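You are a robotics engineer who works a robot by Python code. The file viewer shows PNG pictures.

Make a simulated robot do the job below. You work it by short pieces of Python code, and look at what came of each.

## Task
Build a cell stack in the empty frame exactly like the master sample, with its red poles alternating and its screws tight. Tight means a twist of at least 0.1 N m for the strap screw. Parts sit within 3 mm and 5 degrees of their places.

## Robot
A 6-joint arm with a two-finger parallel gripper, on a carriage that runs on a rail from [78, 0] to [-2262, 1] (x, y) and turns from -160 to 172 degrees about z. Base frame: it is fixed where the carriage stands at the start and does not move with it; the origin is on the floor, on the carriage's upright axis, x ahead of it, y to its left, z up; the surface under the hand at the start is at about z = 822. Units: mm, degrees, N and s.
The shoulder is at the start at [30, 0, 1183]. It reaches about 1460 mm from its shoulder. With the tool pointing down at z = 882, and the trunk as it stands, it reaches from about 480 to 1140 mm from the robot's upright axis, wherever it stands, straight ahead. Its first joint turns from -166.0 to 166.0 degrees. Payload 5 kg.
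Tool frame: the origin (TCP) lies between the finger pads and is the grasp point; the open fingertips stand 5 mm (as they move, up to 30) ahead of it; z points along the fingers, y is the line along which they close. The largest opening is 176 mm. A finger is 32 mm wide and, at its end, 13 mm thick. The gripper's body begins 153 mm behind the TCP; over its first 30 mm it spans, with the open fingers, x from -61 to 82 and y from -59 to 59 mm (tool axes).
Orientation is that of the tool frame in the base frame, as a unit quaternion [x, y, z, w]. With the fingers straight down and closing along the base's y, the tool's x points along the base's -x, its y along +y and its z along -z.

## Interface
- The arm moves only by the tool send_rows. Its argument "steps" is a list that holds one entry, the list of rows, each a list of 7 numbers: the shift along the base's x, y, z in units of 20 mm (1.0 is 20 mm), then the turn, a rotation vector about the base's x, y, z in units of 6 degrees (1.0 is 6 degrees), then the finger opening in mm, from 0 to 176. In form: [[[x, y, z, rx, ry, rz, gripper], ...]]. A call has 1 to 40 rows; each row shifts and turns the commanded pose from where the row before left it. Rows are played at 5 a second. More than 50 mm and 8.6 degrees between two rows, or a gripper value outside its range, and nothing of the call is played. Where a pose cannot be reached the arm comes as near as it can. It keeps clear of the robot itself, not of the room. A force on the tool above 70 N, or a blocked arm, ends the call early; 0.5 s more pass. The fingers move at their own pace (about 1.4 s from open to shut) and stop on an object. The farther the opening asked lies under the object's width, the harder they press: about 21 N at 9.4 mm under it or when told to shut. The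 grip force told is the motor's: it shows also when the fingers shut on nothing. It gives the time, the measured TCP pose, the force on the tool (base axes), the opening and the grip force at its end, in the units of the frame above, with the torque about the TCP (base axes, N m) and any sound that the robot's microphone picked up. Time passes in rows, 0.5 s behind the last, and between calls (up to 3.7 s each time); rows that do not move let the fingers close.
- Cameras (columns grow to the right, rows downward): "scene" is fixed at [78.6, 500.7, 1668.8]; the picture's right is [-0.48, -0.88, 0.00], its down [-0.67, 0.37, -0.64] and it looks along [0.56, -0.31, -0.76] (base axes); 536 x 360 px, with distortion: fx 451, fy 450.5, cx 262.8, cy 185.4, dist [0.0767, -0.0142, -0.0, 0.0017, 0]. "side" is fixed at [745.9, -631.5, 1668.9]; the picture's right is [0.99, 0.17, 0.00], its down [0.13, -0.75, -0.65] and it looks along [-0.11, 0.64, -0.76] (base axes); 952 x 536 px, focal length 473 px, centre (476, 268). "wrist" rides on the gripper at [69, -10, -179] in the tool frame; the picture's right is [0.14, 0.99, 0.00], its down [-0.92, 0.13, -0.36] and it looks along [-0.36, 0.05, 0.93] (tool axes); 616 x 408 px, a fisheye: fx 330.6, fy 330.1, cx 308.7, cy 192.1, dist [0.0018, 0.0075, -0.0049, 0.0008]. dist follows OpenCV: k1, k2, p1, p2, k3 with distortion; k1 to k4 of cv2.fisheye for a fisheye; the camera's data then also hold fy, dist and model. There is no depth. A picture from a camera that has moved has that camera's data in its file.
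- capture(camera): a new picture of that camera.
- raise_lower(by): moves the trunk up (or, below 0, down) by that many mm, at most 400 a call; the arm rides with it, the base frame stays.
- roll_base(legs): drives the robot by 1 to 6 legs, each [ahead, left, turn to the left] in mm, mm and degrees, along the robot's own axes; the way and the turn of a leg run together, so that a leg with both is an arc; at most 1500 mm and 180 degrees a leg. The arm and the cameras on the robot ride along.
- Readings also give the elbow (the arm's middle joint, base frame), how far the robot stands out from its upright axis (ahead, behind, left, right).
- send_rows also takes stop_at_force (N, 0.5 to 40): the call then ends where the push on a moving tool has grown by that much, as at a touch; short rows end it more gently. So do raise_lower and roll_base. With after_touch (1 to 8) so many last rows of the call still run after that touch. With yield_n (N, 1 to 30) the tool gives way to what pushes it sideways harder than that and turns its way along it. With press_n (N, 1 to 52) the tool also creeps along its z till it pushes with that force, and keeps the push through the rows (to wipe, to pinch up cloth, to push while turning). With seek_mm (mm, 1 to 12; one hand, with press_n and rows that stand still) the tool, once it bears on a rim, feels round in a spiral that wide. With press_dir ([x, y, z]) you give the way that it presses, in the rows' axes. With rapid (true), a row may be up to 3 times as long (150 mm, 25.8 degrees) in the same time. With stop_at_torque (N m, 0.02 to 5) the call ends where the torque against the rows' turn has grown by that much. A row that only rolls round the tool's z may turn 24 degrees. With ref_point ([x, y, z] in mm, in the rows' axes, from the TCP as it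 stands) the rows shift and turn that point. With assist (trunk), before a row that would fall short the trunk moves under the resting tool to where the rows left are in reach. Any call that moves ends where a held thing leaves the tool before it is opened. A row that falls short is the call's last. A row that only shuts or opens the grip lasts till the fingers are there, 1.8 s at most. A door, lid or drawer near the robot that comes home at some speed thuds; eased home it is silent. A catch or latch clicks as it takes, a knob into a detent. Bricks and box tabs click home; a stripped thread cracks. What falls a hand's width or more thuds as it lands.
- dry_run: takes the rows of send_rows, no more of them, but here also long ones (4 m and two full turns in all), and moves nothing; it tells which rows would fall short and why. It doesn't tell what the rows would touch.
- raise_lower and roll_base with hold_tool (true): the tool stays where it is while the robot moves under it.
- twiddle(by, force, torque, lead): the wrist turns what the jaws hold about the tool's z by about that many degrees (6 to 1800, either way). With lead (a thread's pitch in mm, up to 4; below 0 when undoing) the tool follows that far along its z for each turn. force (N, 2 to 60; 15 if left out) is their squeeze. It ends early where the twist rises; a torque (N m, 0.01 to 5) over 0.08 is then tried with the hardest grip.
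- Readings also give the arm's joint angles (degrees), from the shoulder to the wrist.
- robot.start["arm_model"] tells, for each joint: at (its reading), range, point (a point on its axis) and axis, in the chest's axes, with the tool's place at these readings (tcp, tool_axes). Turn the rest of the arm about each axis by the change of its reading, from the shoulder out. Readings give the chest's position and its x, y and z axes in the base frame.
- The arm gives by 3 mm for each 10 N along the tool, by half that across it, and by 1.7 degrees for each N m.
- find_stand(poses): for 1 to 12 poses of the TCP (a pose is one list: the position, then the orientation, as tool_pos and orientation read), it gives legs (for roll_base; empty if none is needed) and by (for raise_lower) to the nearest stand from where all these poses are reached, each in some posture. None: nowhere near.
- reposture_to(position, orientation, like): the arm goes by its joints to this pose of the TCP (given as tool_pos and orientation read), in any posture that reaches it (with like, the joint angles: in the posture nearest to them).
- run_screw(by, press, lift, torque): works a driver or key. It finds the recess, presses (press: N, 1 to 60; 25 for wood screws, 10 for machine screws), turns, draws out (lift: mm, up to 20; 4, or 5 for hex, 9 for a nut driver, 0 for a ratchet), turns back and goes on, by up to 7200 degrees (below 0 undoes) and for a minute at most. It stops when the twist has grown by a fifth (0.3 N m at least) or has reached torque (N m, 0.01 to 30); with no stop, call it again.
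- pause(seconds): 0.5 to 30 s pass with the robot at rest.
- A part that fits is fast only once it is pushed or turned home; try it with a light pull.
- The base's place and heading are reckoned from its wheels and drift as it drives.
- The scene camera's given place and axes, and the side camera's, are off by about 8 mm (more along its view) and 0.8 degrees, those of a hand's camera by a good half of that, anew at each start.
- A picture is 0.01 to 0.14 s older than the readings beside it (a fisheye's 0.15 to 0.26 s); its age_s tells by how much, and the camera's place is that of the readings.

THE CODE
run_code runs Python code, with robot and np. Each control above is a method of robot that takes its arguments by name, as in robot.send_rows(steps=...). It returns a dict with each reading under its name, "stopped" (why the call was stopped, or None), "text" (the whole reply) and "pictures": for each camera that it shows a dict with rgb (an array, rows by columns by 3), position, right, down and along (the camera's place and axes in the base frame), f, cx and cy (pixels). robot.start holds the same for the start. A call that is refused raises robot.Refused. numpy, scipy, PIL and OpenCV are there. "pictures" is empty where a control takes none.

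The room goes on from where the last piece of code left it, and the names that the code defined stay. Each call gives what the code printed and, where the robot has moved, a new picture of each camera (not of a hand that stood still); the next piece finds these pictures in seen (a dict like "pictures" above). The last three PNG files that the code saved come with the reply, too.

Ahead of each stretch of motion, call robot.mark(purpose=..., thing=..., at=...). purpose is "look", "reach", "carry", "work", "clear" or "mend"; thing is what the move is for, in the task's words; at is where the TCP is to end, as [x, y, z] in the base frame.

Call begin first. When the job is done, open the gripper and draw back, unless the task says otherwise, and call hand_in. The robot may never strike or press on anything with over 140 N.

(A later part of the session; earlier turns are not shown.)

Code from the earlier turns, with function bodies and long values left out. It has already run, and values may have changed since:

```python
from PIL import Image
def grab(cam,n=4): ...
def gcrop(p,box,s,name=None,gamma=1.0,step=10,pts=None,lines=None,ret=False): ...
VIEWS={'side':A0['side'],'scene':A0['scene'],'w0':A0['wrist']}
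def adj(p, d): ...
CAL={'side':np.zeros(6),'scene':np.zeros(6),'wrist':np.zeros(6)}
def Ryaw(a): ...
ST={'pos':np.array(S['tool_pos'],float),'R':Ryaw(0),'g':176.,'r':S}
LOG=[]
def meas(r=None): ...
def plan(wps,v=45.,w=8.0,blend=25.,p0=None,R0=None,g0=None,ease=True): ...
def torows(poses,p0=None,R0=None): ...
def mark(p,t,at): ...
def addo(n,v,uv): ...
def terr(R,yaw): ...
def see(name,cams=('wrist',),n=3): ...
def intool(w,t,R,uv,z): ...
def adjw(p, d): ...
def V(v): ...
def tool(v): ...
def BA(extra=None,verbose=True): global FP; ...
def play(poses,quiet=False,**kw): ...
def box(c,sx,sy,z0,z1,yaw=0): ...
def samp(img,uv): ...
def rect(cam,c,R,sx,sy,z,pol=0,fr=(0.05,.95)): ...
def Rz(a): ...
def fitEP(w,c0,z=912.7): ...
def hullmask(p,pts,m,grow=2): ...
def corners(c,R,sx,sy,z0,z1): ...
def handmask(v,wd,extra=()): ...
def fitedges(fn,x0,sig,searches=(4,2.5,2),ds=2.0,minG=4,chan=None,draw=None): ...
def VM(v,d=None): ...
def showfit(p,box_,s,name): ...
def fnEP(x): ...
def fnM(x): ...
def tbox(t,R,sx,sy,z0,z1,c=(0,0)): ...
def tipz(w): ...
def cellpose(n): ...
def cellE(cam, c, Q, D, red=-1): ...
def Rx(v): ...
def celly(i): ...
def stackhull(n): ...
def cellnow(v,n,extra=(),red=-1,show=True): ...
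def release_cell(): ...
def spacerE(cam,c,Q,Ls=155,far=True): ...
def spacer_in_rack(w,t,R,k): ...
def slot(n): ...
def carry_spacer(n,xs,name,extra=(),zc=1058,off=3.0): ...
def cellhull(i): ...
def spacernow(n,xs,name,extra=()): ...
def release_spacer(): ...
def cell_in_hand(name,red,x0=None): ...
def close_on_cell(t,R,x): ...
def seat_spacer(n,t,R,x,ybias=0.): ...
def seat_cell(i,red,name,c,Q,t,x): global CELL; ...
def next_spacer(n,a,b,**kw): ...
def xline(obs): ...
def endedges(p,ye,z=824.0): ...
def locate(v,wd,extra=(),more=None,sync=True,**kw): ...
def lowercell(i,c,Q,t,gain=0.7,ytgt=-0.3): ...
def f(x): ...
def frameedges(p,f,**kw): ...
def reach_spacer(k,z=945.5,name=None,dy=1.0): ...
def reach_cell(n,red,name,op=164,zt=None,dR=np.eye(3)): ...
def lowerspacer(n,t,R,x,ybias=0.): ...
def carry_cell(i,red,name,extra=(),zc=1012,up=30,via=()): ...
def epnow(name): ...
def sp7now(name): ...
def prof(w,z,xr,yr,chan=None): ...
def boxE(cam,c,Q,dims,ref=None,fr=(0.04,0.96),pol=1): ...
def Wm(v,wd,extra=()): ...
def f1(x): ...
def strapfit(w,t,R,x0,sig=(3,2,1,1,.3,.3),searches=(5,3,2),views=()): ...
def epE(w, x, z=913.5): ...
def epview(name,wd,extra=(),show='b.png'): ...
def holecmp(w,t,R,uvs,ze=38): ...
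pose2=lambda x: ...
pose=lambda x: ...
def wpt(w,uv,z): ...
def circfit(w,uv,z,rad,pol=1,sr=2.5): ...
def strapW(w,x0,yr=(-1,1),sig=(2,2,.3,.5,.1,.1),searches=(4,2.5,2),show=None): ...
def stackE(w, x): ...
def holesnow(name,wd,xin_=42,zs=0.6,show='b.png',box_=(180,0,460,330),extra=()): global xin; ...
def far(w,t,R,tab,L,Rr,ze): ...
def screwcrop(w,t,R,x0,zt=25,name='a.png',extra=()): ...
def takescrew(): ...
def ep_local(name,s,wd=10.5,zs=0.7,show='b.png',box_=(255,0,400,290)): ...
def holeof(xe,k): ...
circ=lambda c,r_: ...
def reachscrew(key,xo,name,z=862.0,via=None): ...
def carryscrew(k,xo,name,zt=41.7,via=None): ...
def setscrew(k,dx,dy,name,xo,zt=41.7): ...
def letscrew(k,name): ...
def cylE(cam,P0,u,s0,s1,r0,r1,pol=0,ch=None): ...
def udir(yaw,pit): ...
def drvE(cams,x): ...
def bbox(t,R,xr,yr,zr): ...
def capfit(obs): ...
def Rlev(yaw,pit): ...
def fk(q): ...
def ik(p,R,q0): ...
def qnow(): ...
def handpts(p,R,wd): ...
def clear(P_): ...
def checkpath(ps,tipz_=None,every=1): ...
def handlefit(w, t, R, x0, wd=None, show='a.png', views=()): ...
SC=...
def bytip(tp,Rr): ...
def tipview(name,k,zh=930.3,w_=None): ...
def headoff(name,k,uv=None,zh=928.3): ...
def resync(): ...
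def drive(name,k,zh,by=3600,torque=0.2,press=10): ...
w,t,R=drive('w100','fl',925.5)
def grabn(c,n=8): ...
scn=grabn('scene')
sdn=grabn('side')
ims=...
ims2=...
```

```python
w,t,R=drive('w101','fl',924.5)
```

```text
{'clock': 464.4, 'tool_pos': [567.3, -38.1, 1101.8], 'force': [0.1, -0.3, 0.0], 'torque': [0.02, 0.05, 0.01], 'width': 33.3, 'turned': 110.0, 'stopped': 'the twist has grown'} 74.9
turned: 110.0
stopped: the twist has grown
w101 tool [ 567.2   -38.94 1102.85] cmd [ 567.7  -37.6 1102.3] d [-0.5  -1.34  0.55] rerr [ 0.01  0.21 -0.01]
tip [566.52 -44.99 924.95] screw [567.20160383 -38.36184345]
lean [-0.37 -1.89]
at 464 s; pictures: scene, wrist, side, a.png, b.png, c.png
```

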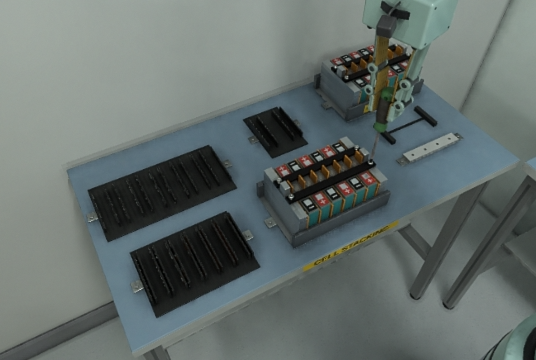

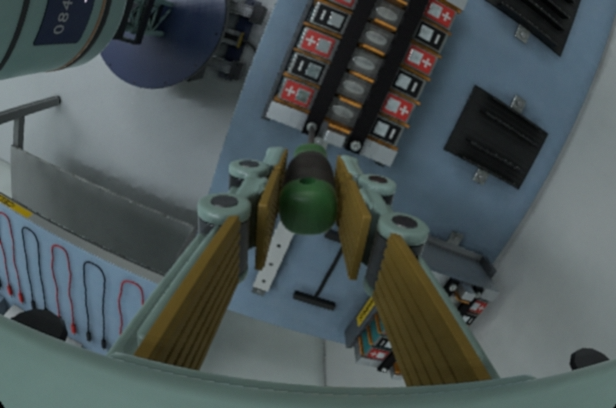

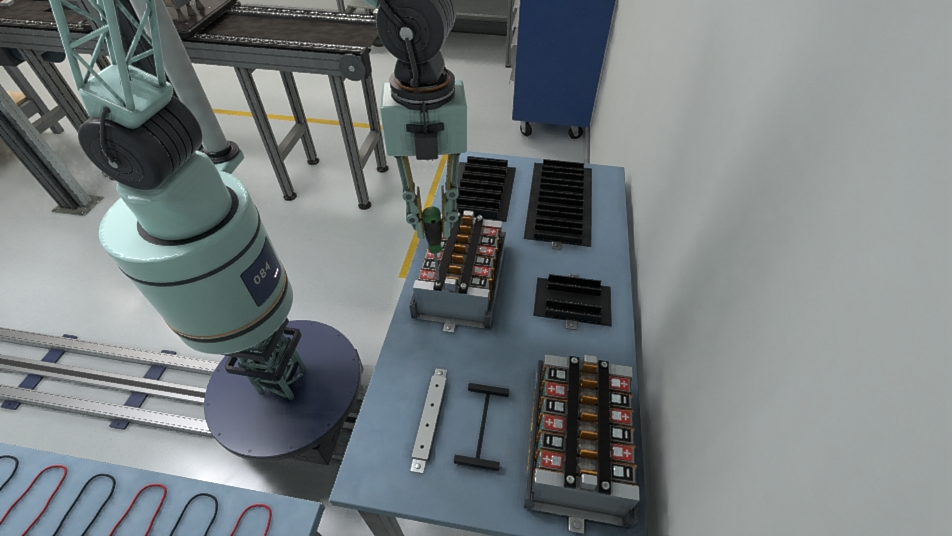

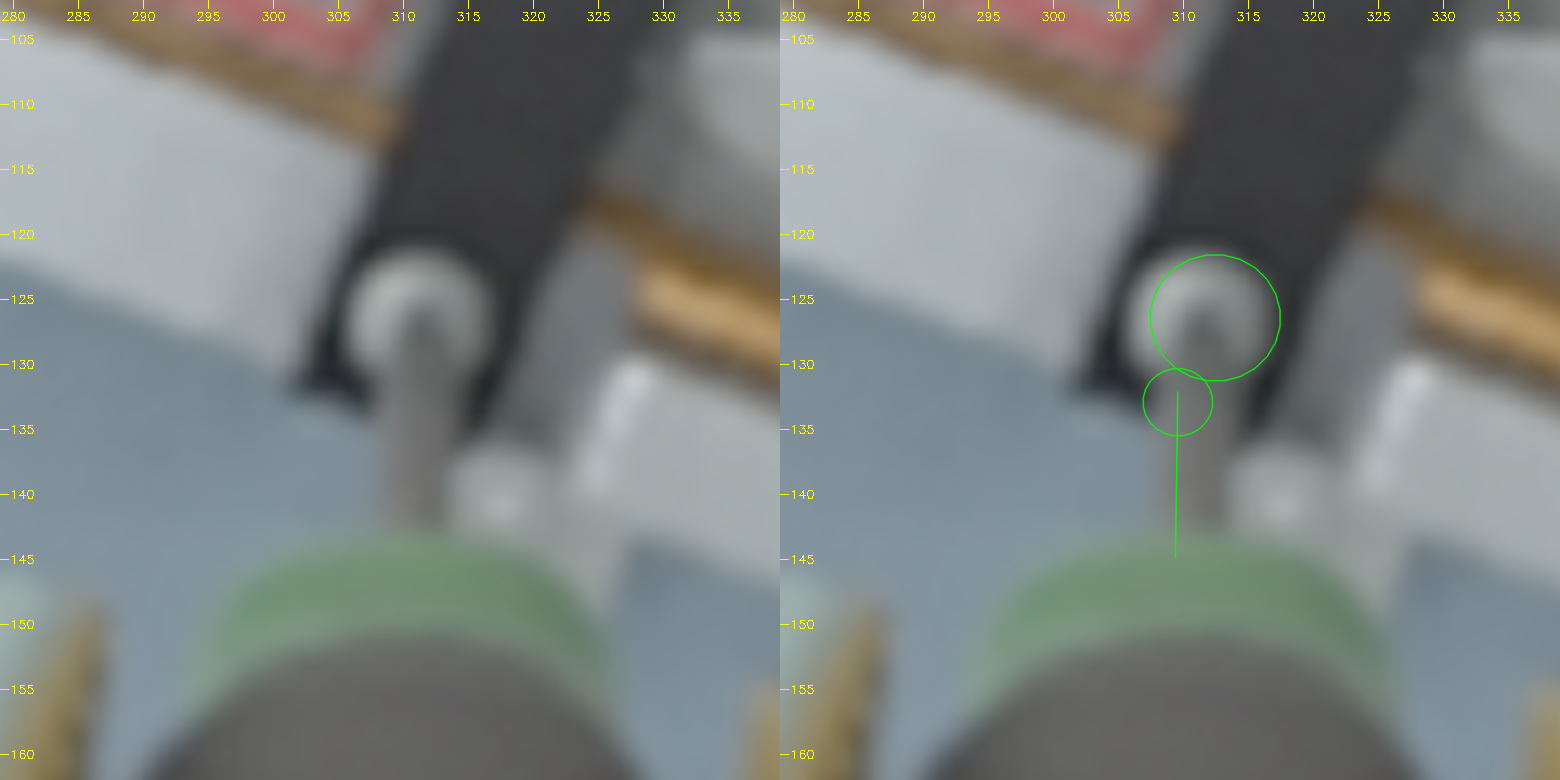

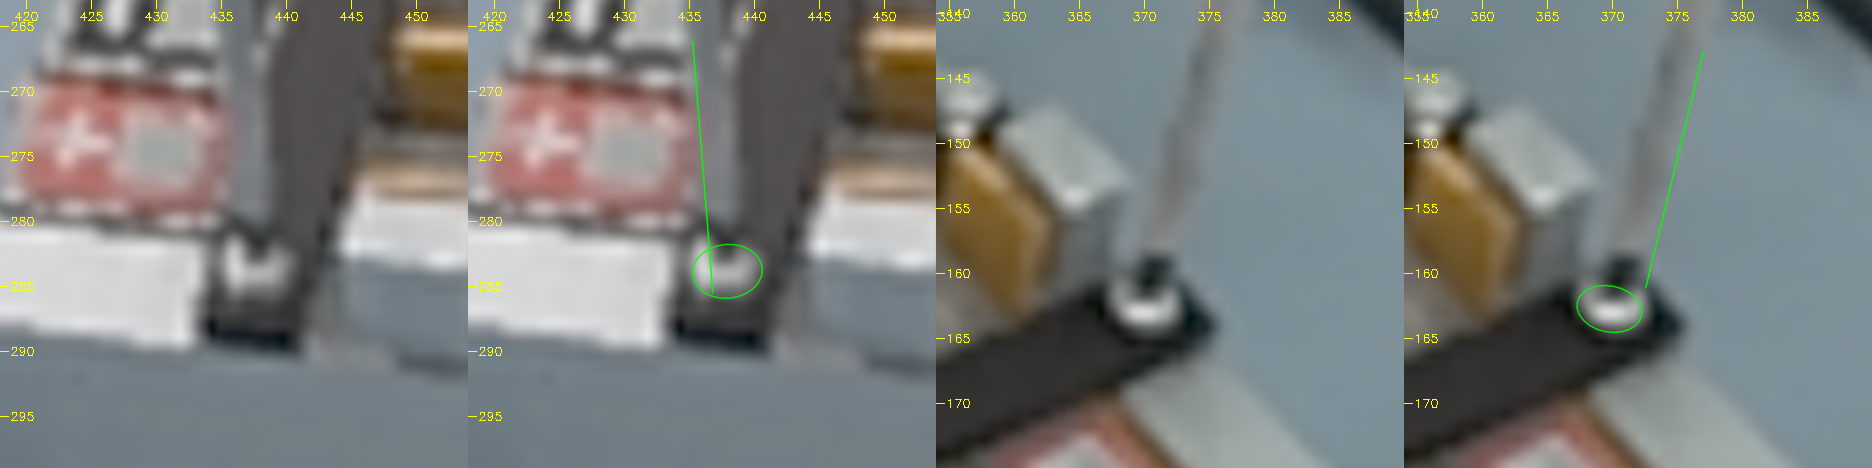

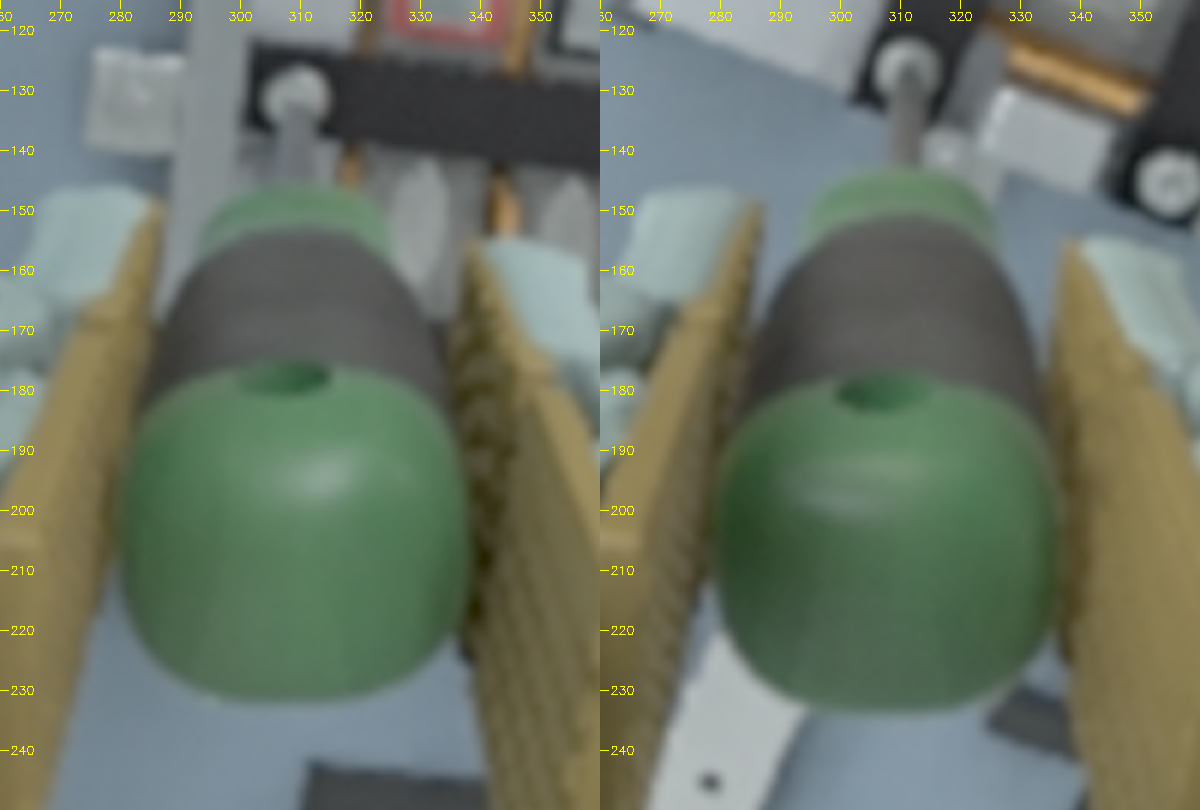

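```python
import inspect
w,t,R=see('w102',('wrist','scene','side'))
Image.fromarray(w['rgb']).save('b.png')
x=handlefit(w,t,R,[5.5,2.2,178,-1,0.2],views=())
Image.fromarray(np.hstack([gcrop(V(n),(260,105,360,250),6,None,0.6,step=10,ret=True) for n in ('w98','w102')])).save('c.png')
```

```text
w102 tool [ 567.2   -38.94 1102.85] cmd [ 567.7  -37.6 1102.3] d [-0.5  -1.34  0.55] rerr [ 0.01  0.21 -0.01]
driver in tool [  5.51   1.79 178.    -1.02  -1.12  -0.34] [(4, 0.08), (8, 0.11), (2, -0.33), (2, -0.1), (2, 0.21), (0, None)]
at 464 s; pictures: b.png, a.png, c.png
```

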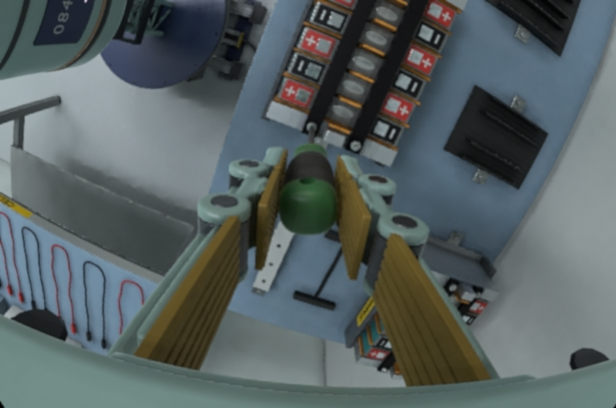

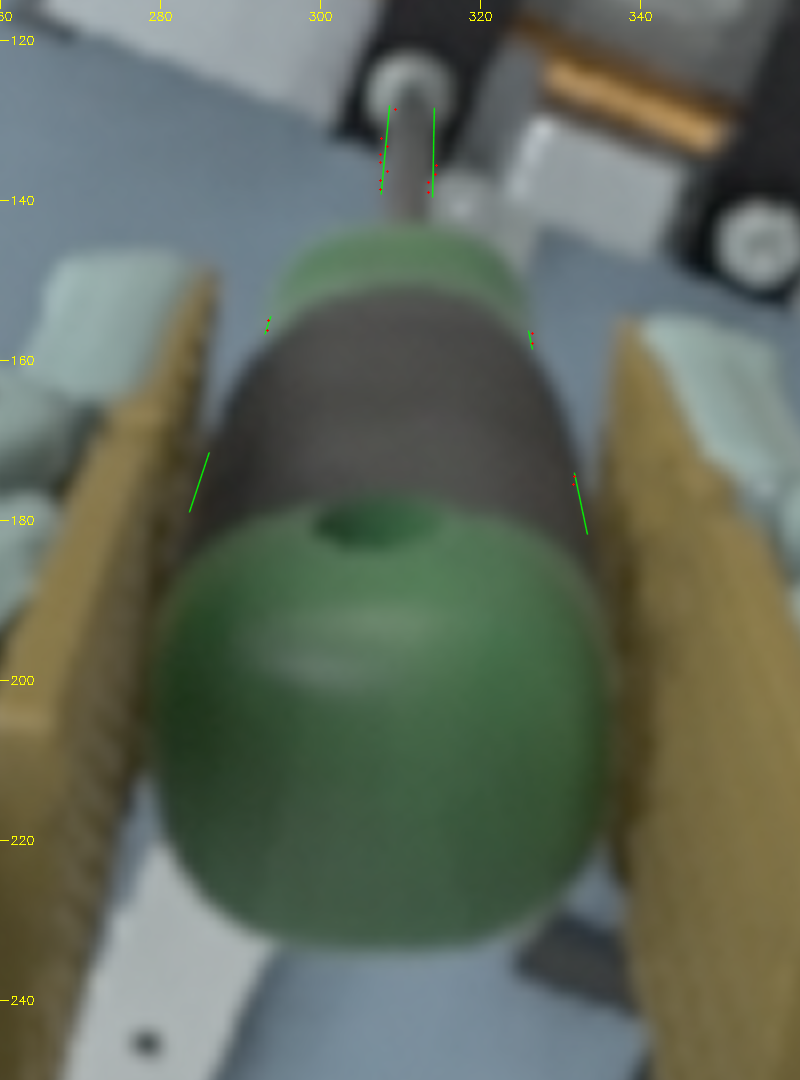

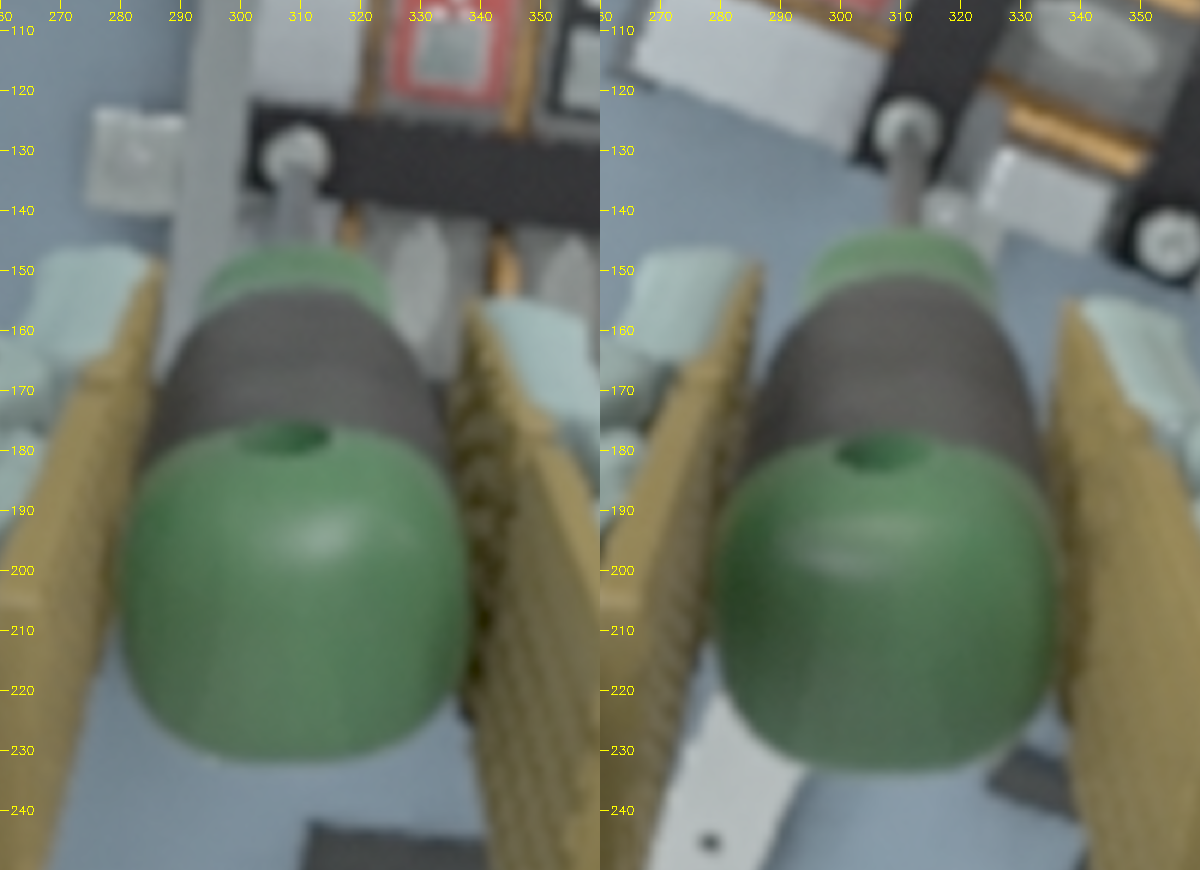

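```python
print([k for k in VIEWS if k.startswith('w9') or k.startswith('w10')])
Image.fromarray(np.hstack([gcrop(V(n),(285,110,335,240),6,None,0.6,step=10,ret=True) for n in ('w98','w99','w100','w101','w102')])).save('c.png')
for n in ('w98','w99','w100','w101','w102'):
    t_,R_=tool(n); print(n,t_.round(1),np.degrees(R_[:2,2]).round(2), 'screw in tool',(R_.T@(np.r_[SC['fl'],926]-t_)).round(2))
for l in LOG[-5:]: print(l.replace('\n',' | ')[:330],'...',l[-120:].replace('\n',' | '))
```

```text
['w9', 'w10', 'w90', 'w91', 'w92', 'w93', 'w94', 'w95', 'w96', 'w97', 'w98', 'w99', 'w100', 'w101', 'w102']
w98 [ 567.4  -38.9 1113.4] [-0.28 -0.24] screw in tool [ -0.68   1.31 187.41]
w99 [ 566.6  -38.5 1110.6] [-1.41 -0.04] screw in tool [  4.06   3.14 184.55]
w100 [ 565.2  -39.5 1106.8] [-1.31 -0.24] screw in tool [  5.19   3.71 180.68]
w101 [ 567.2  -38.9 1102.8] [-0.37 -1.89] screw in tool [  5.9    2.74 176.73]
w102 [ 567.2  -38.9 1102.8] [-0.37 -1.89] screw in tool [  5.9    2.74 176.73]
clock: 347.9 | tool_pos: [566.5, -40.5, 1117.0] | orientation: [0.002, 1.0, -0.001, -0.002] | force: [0.5, -0.1, 0.2] | mean force: [-0.37, -0.06, -0.81] | torque: [0.01, 0.01, -0.02] | width: 33.3 | gripper_force: 19.7 | joint angles: [4.2, 15.6, 0.0, 127.1, -0.3, 37.5, -3.8] | elbow: [248.7, -20.0, 1795.2] | joints allow a tur ... 92.0, 346.0, 247.0] | chest position: [-0.3, -0.9, 1183.4] | chest axes: [[1.0, 0.0, 0.0], [0.0, 1.0, 0.0], [0.0, 0.0, 1.0]]
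clock: 349.0 | tool_pos: [565.6, -38.7, 1112.7] | orientation: [0.002, 1.0, -0.001, -0.002] | force: [0.2, 0.0, -0.8] | mean force: [0.06, 0.08, -1.09] | torque: [-0.01, 0.04, 0.0] | width: 33.3 | gripper_force: 20.5 | joint angles: [4.0, 15.8, 0.0, 127.3, -0.2, 37.0, -3.7] | elbow: [248.3, -16.8, 1794.7] | joints allow a turn a ... 92.0, 346.0, 247.0] | chest position: [-0.3, -0.9, 1183.4] | chest axes: [[1.0, 0.0, 0.0], [0.0, 1.0, 0.0], [0.0, 0.0, 1.0]]
clock: 409.1 | tool_pos: [566.0, -37.8, 1110.4] | orientation: [0.938, 0.346, -0.012, -0.001] | force: [-0.2, 1.2, -0.1] | torque: [-0.01, 0.03, -0.01] | width: 33.3 | gripper_force: 20.0 | joint angles: [3.9, 16.6, 0.0, 126.7, -0.5, 38.0, 136.0] | elbow: [258.2, -15.7, 1790.7] | trunk travel left (down, up): [-150.0, 200.0] | r ... 47.0] | chest position: [-0.2, -0.9, 1183.4] | chest axes: [[1.0, 0.0, 0.0], [0.0, 1.0, 0.0], [0.0, 0.0, 1.0]] | turned: 836.0
clock: 455.1 | tool_pos: [565.8, -38.4, 1106.3] | orientation: [0.896, 0.444, -0.011, -0.001] | force: [-0.3, -1.2, -1.7] | torque: [-0.02, 0.0, 0.01] | width: 33.3 | gripper_force: 19.8 | joint angles: [3.8, 16.7, 0.0, 127.0, -0.7, 37.5, 124.0] | elbow: [258.1, -14.3, 1789.4] | trunk travel left (down, up): [-150.0, 200.0] | ro ... hest position: [-0.4, -0.9, 1183.4] | chest axes: [[1.0, 0.0, 0.0001], [0.0, 1.0, 0.0], [-0.0001, 0.0, 1.0]] | turned: 688.0
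clock: 464.4 | tool_pos: [567.3, -38.1, 1101.8] | orientation: [0.61, 0.793, -0.014, 0.009] | force: [0.1, -0.3, 0.0] | torque: [0.02, 0.05, 0.01] | width: 33.3 | gripper_force: 19.6 | joint angles: [2.9, 16.7, 0.0, 127.9, -3.3, 35.5, 74.9] | elbow: [257.8, -8.6, 1791.3] | trunk travel left (down, up): [-150.0, 200.0] | robot x, ... -1.0, 1183.3] | chest axes: [[1.0, 0.0, 0.0], [0.0, 1.0, 0.0], [0.0, 0.0, 1.0]] | turned: 110.0 | stopped: the twist has grown
at 464 s; pictures: c.png
```

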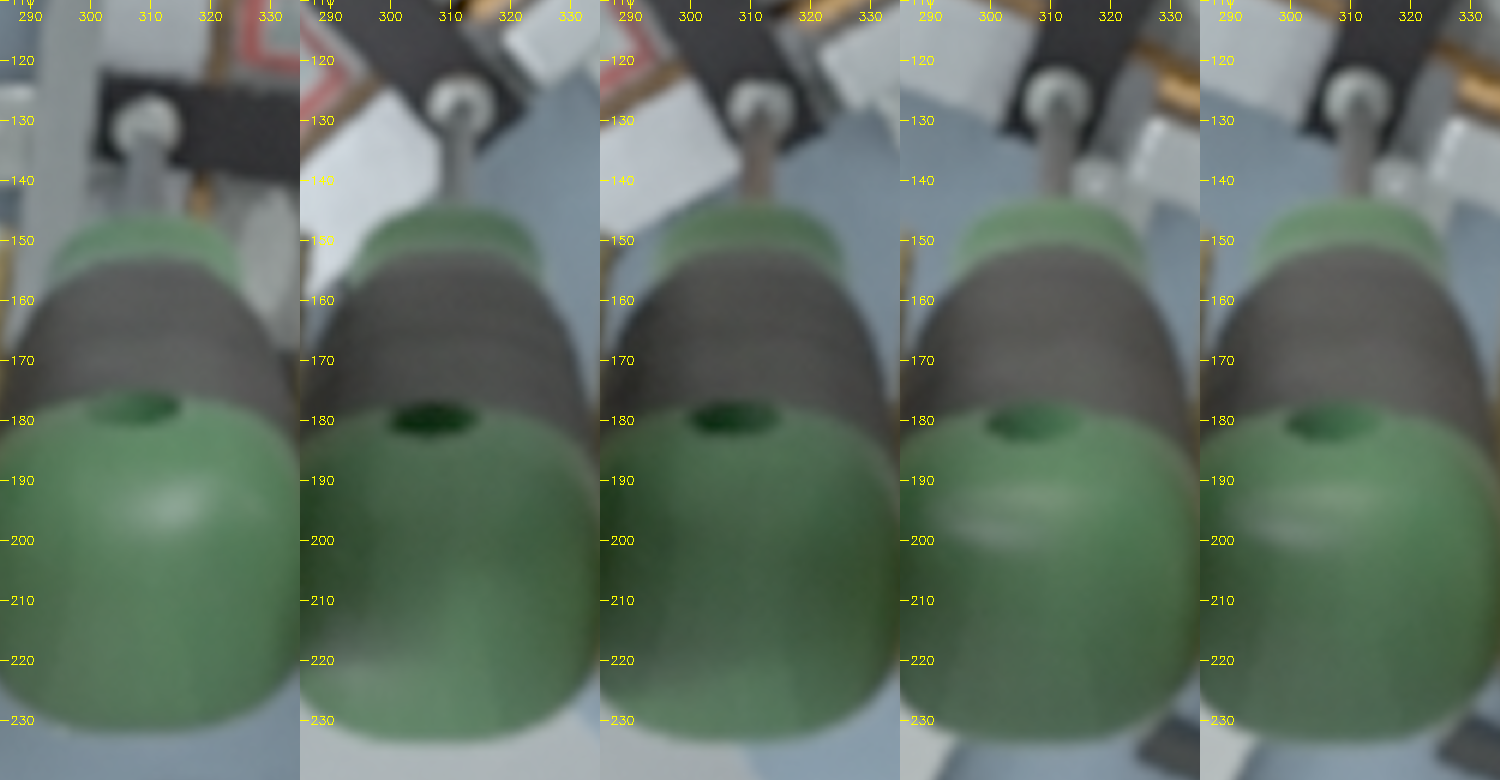

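```python
TIP=np.array([5.3,2.4,178.])
R0=Ryaw(0); tp=ST['pos']+ST['R']@TIP; print(tp)
k='nr'; tgt=bytip(np.r_[SC[k],937.0],R0)
mark('reach','strap screw',tgt)
wps=[(ST['pos']+[0,0,26],None,0,14),(bytip(np.r_[SC[k],953],R0),R0,0,40),(tgt,R0,0,10)]
ps=plan(wps,45,8,12)
for p_,R_,g_ in ps: print((p_+R_@TIP).round(1),end=' ')
print(robot.dry_run(steps=[torows(ps)])['text'][:400])
```

```text
[568.1610963  -37.76442641 924.20561392]
[568.2 -37.8 931.9] [568.5 -36.7 944.7] [572.1 -22.5 950.4] [577.7  -0.4 950.7] [583.2  21.8 951. ] [588.7  43.8 951.3] [594.1  65.7 951.6] [599.5  87.6 951.9] [604.8 109.3 952.2] [610.2 131.  952.5] [615.5 152.6 952.8] [619.3 167.8 949.7] [619.5 168.5 940.5] [619.5 168.5 937. ] every row is in reach
at 464 s; pictures: scene, wrist, side
```

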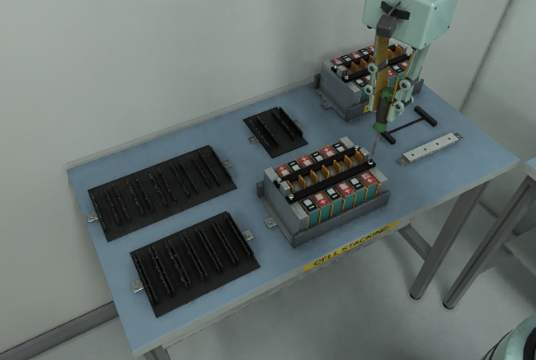

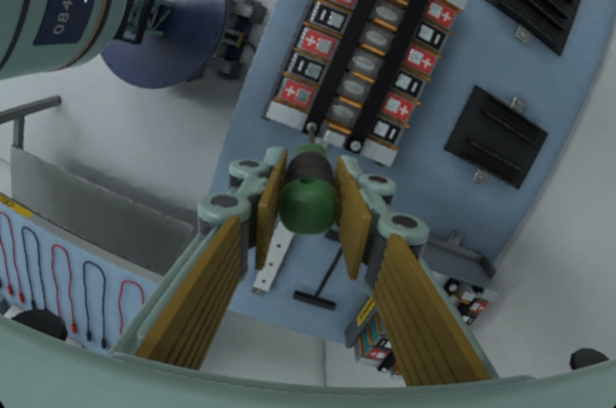

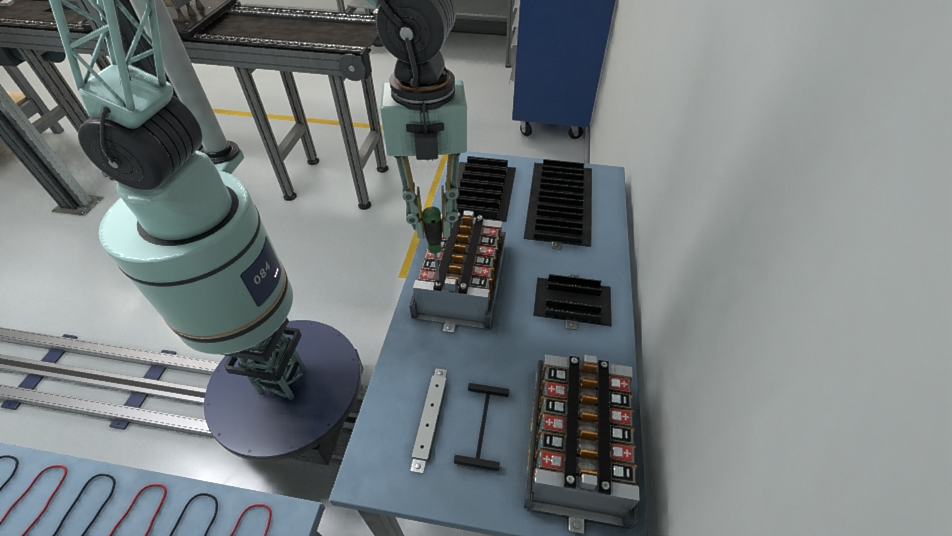

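```python
r=play(ps+[ps[-1]]*3)
w,t,R=see('w103',('wrist','scene','side')); tipview('w103',k); 
try: d=headoff('w103',k)
except Exception as e: print(e)
Image.fromarray(np.hstack([gcrop(V(n),(260,105,360,250),6,None,0.6,step=10,ret=True) for n in ('w102','w103')])).save('c.png')
```

```text
t 467.8 pos [ 625.   166.2 1112.5] err [ 0.2  0.1 -2.5] rerr [0.23 0.   0.46] F [0.0, -1.0, -1.0] T [0.0, 0.0, -0.03] w 33.3 gf 19.2 stop None {}
w103 tool [ 625.98  164.52 1114.59] cmd [ 624.8   166.14 1115.  ] d [ 1.18 -1.62 -0.41] rerr [0.1  0.1  0.49]
tip [620.34 167.19 936.61] screw [619.50160383 168.53815655]
head [619.01 166.97   6.05] px [311.9 124.9] head-tip [-1.33 -0.22 -6.31]
at 468 s; pictures: scene, wrist, side, a.png, b.png, c.png
```

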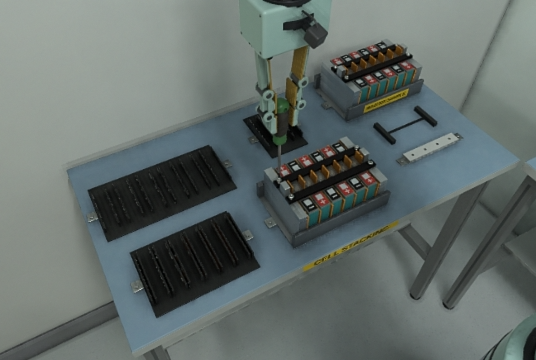

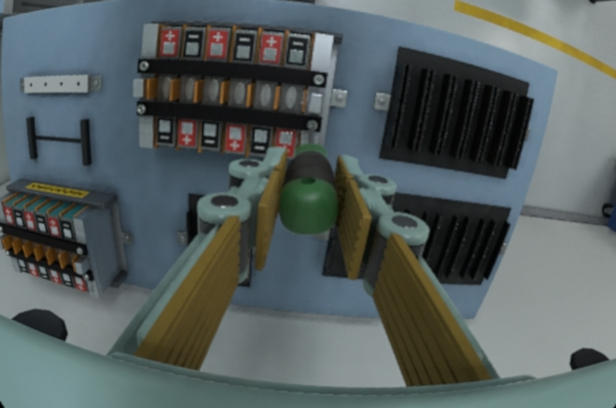

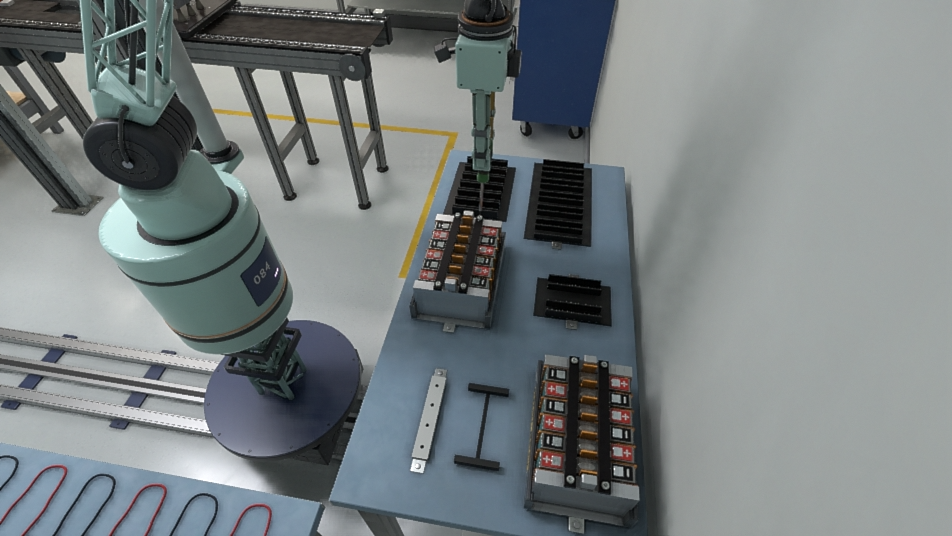

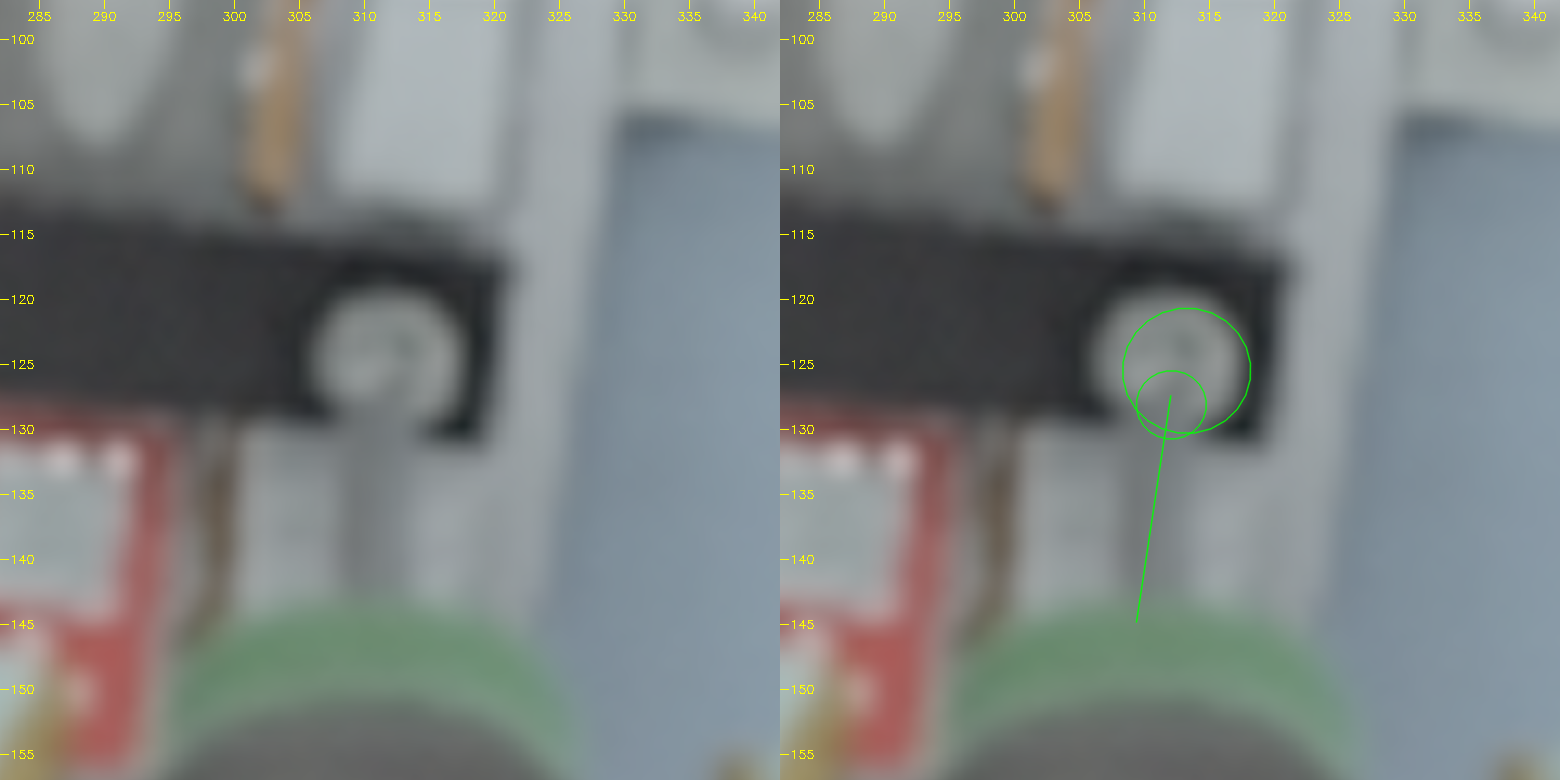

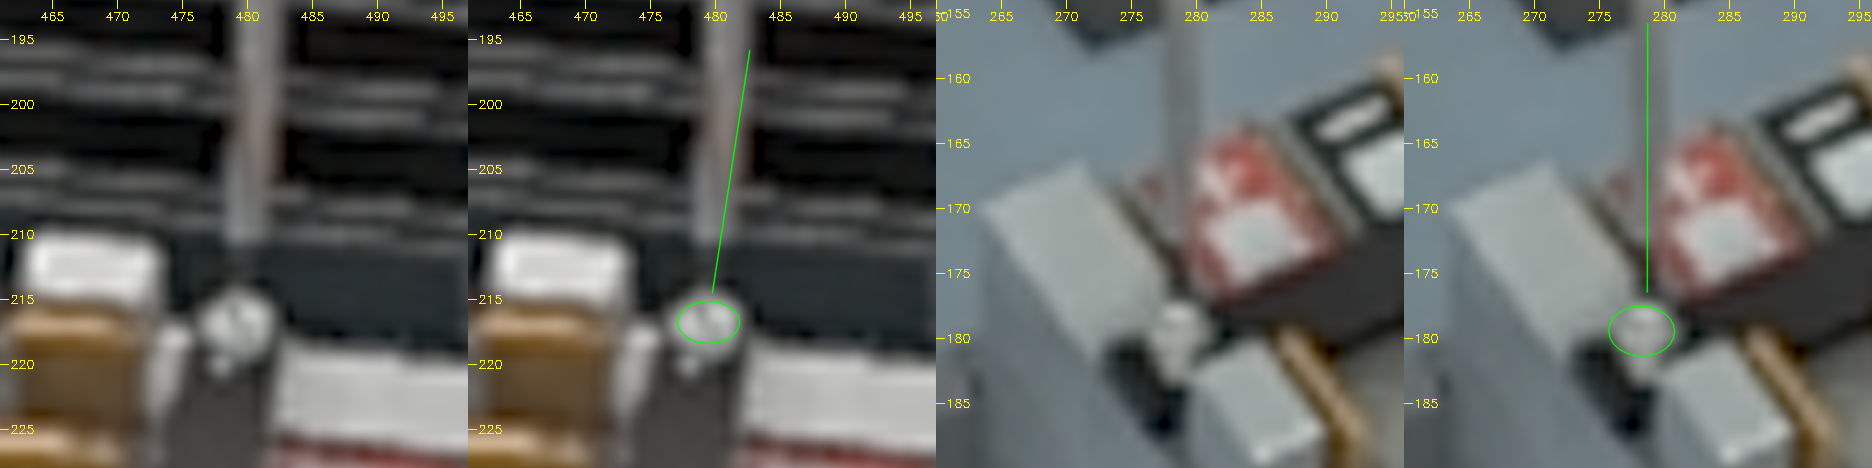

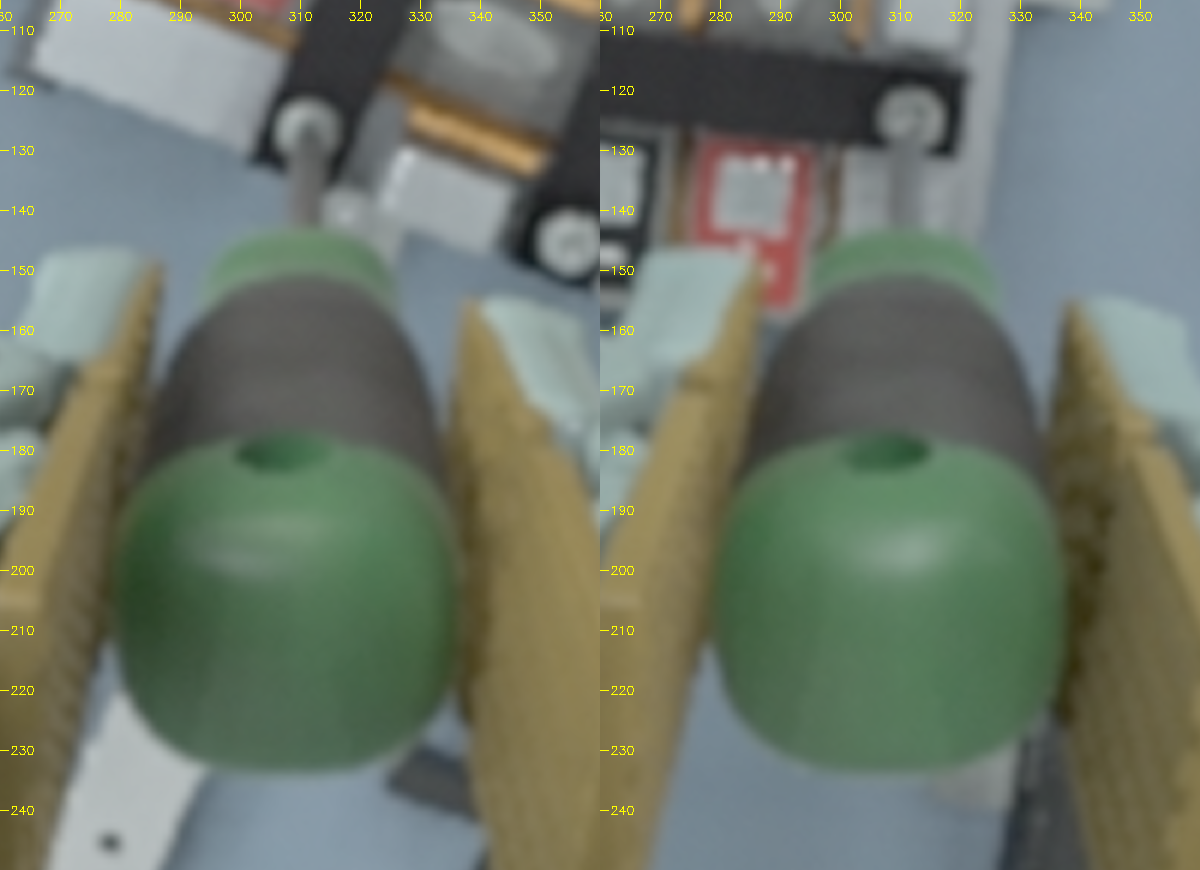

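```python
mark('work','strap screw',ST['pos']-[0,0,12])
w,t,R=drive('w104','nr',928)
```

```text
{'clock': 519.5, 'tool_pos': [621.2, 168.6, 1097.7], 'force': [-0.2, -0.4, -1.5], 'torque': [0.02, 0.0, -0.01], 'width': 33.3, 'turned': 0.0, 'stopped': 'the bit has slid off the head'} 54.8
turned: 0.0
stopped: the bit has slid off the head
w104 tool [ 622.58  169.21 1098.16] cmd [ 621.6  169.1 1098.2] d [ 0.98  0.11 -0.04] rerr [-0.01  0.13  0.15]
tip [624.7  161.63 920.24] screw [619.50160383 168.53815655]
lean [ 1.74 -3.98]
at 520 s; pictures: scene, wrist, side, a.png, b.png, c.png
```

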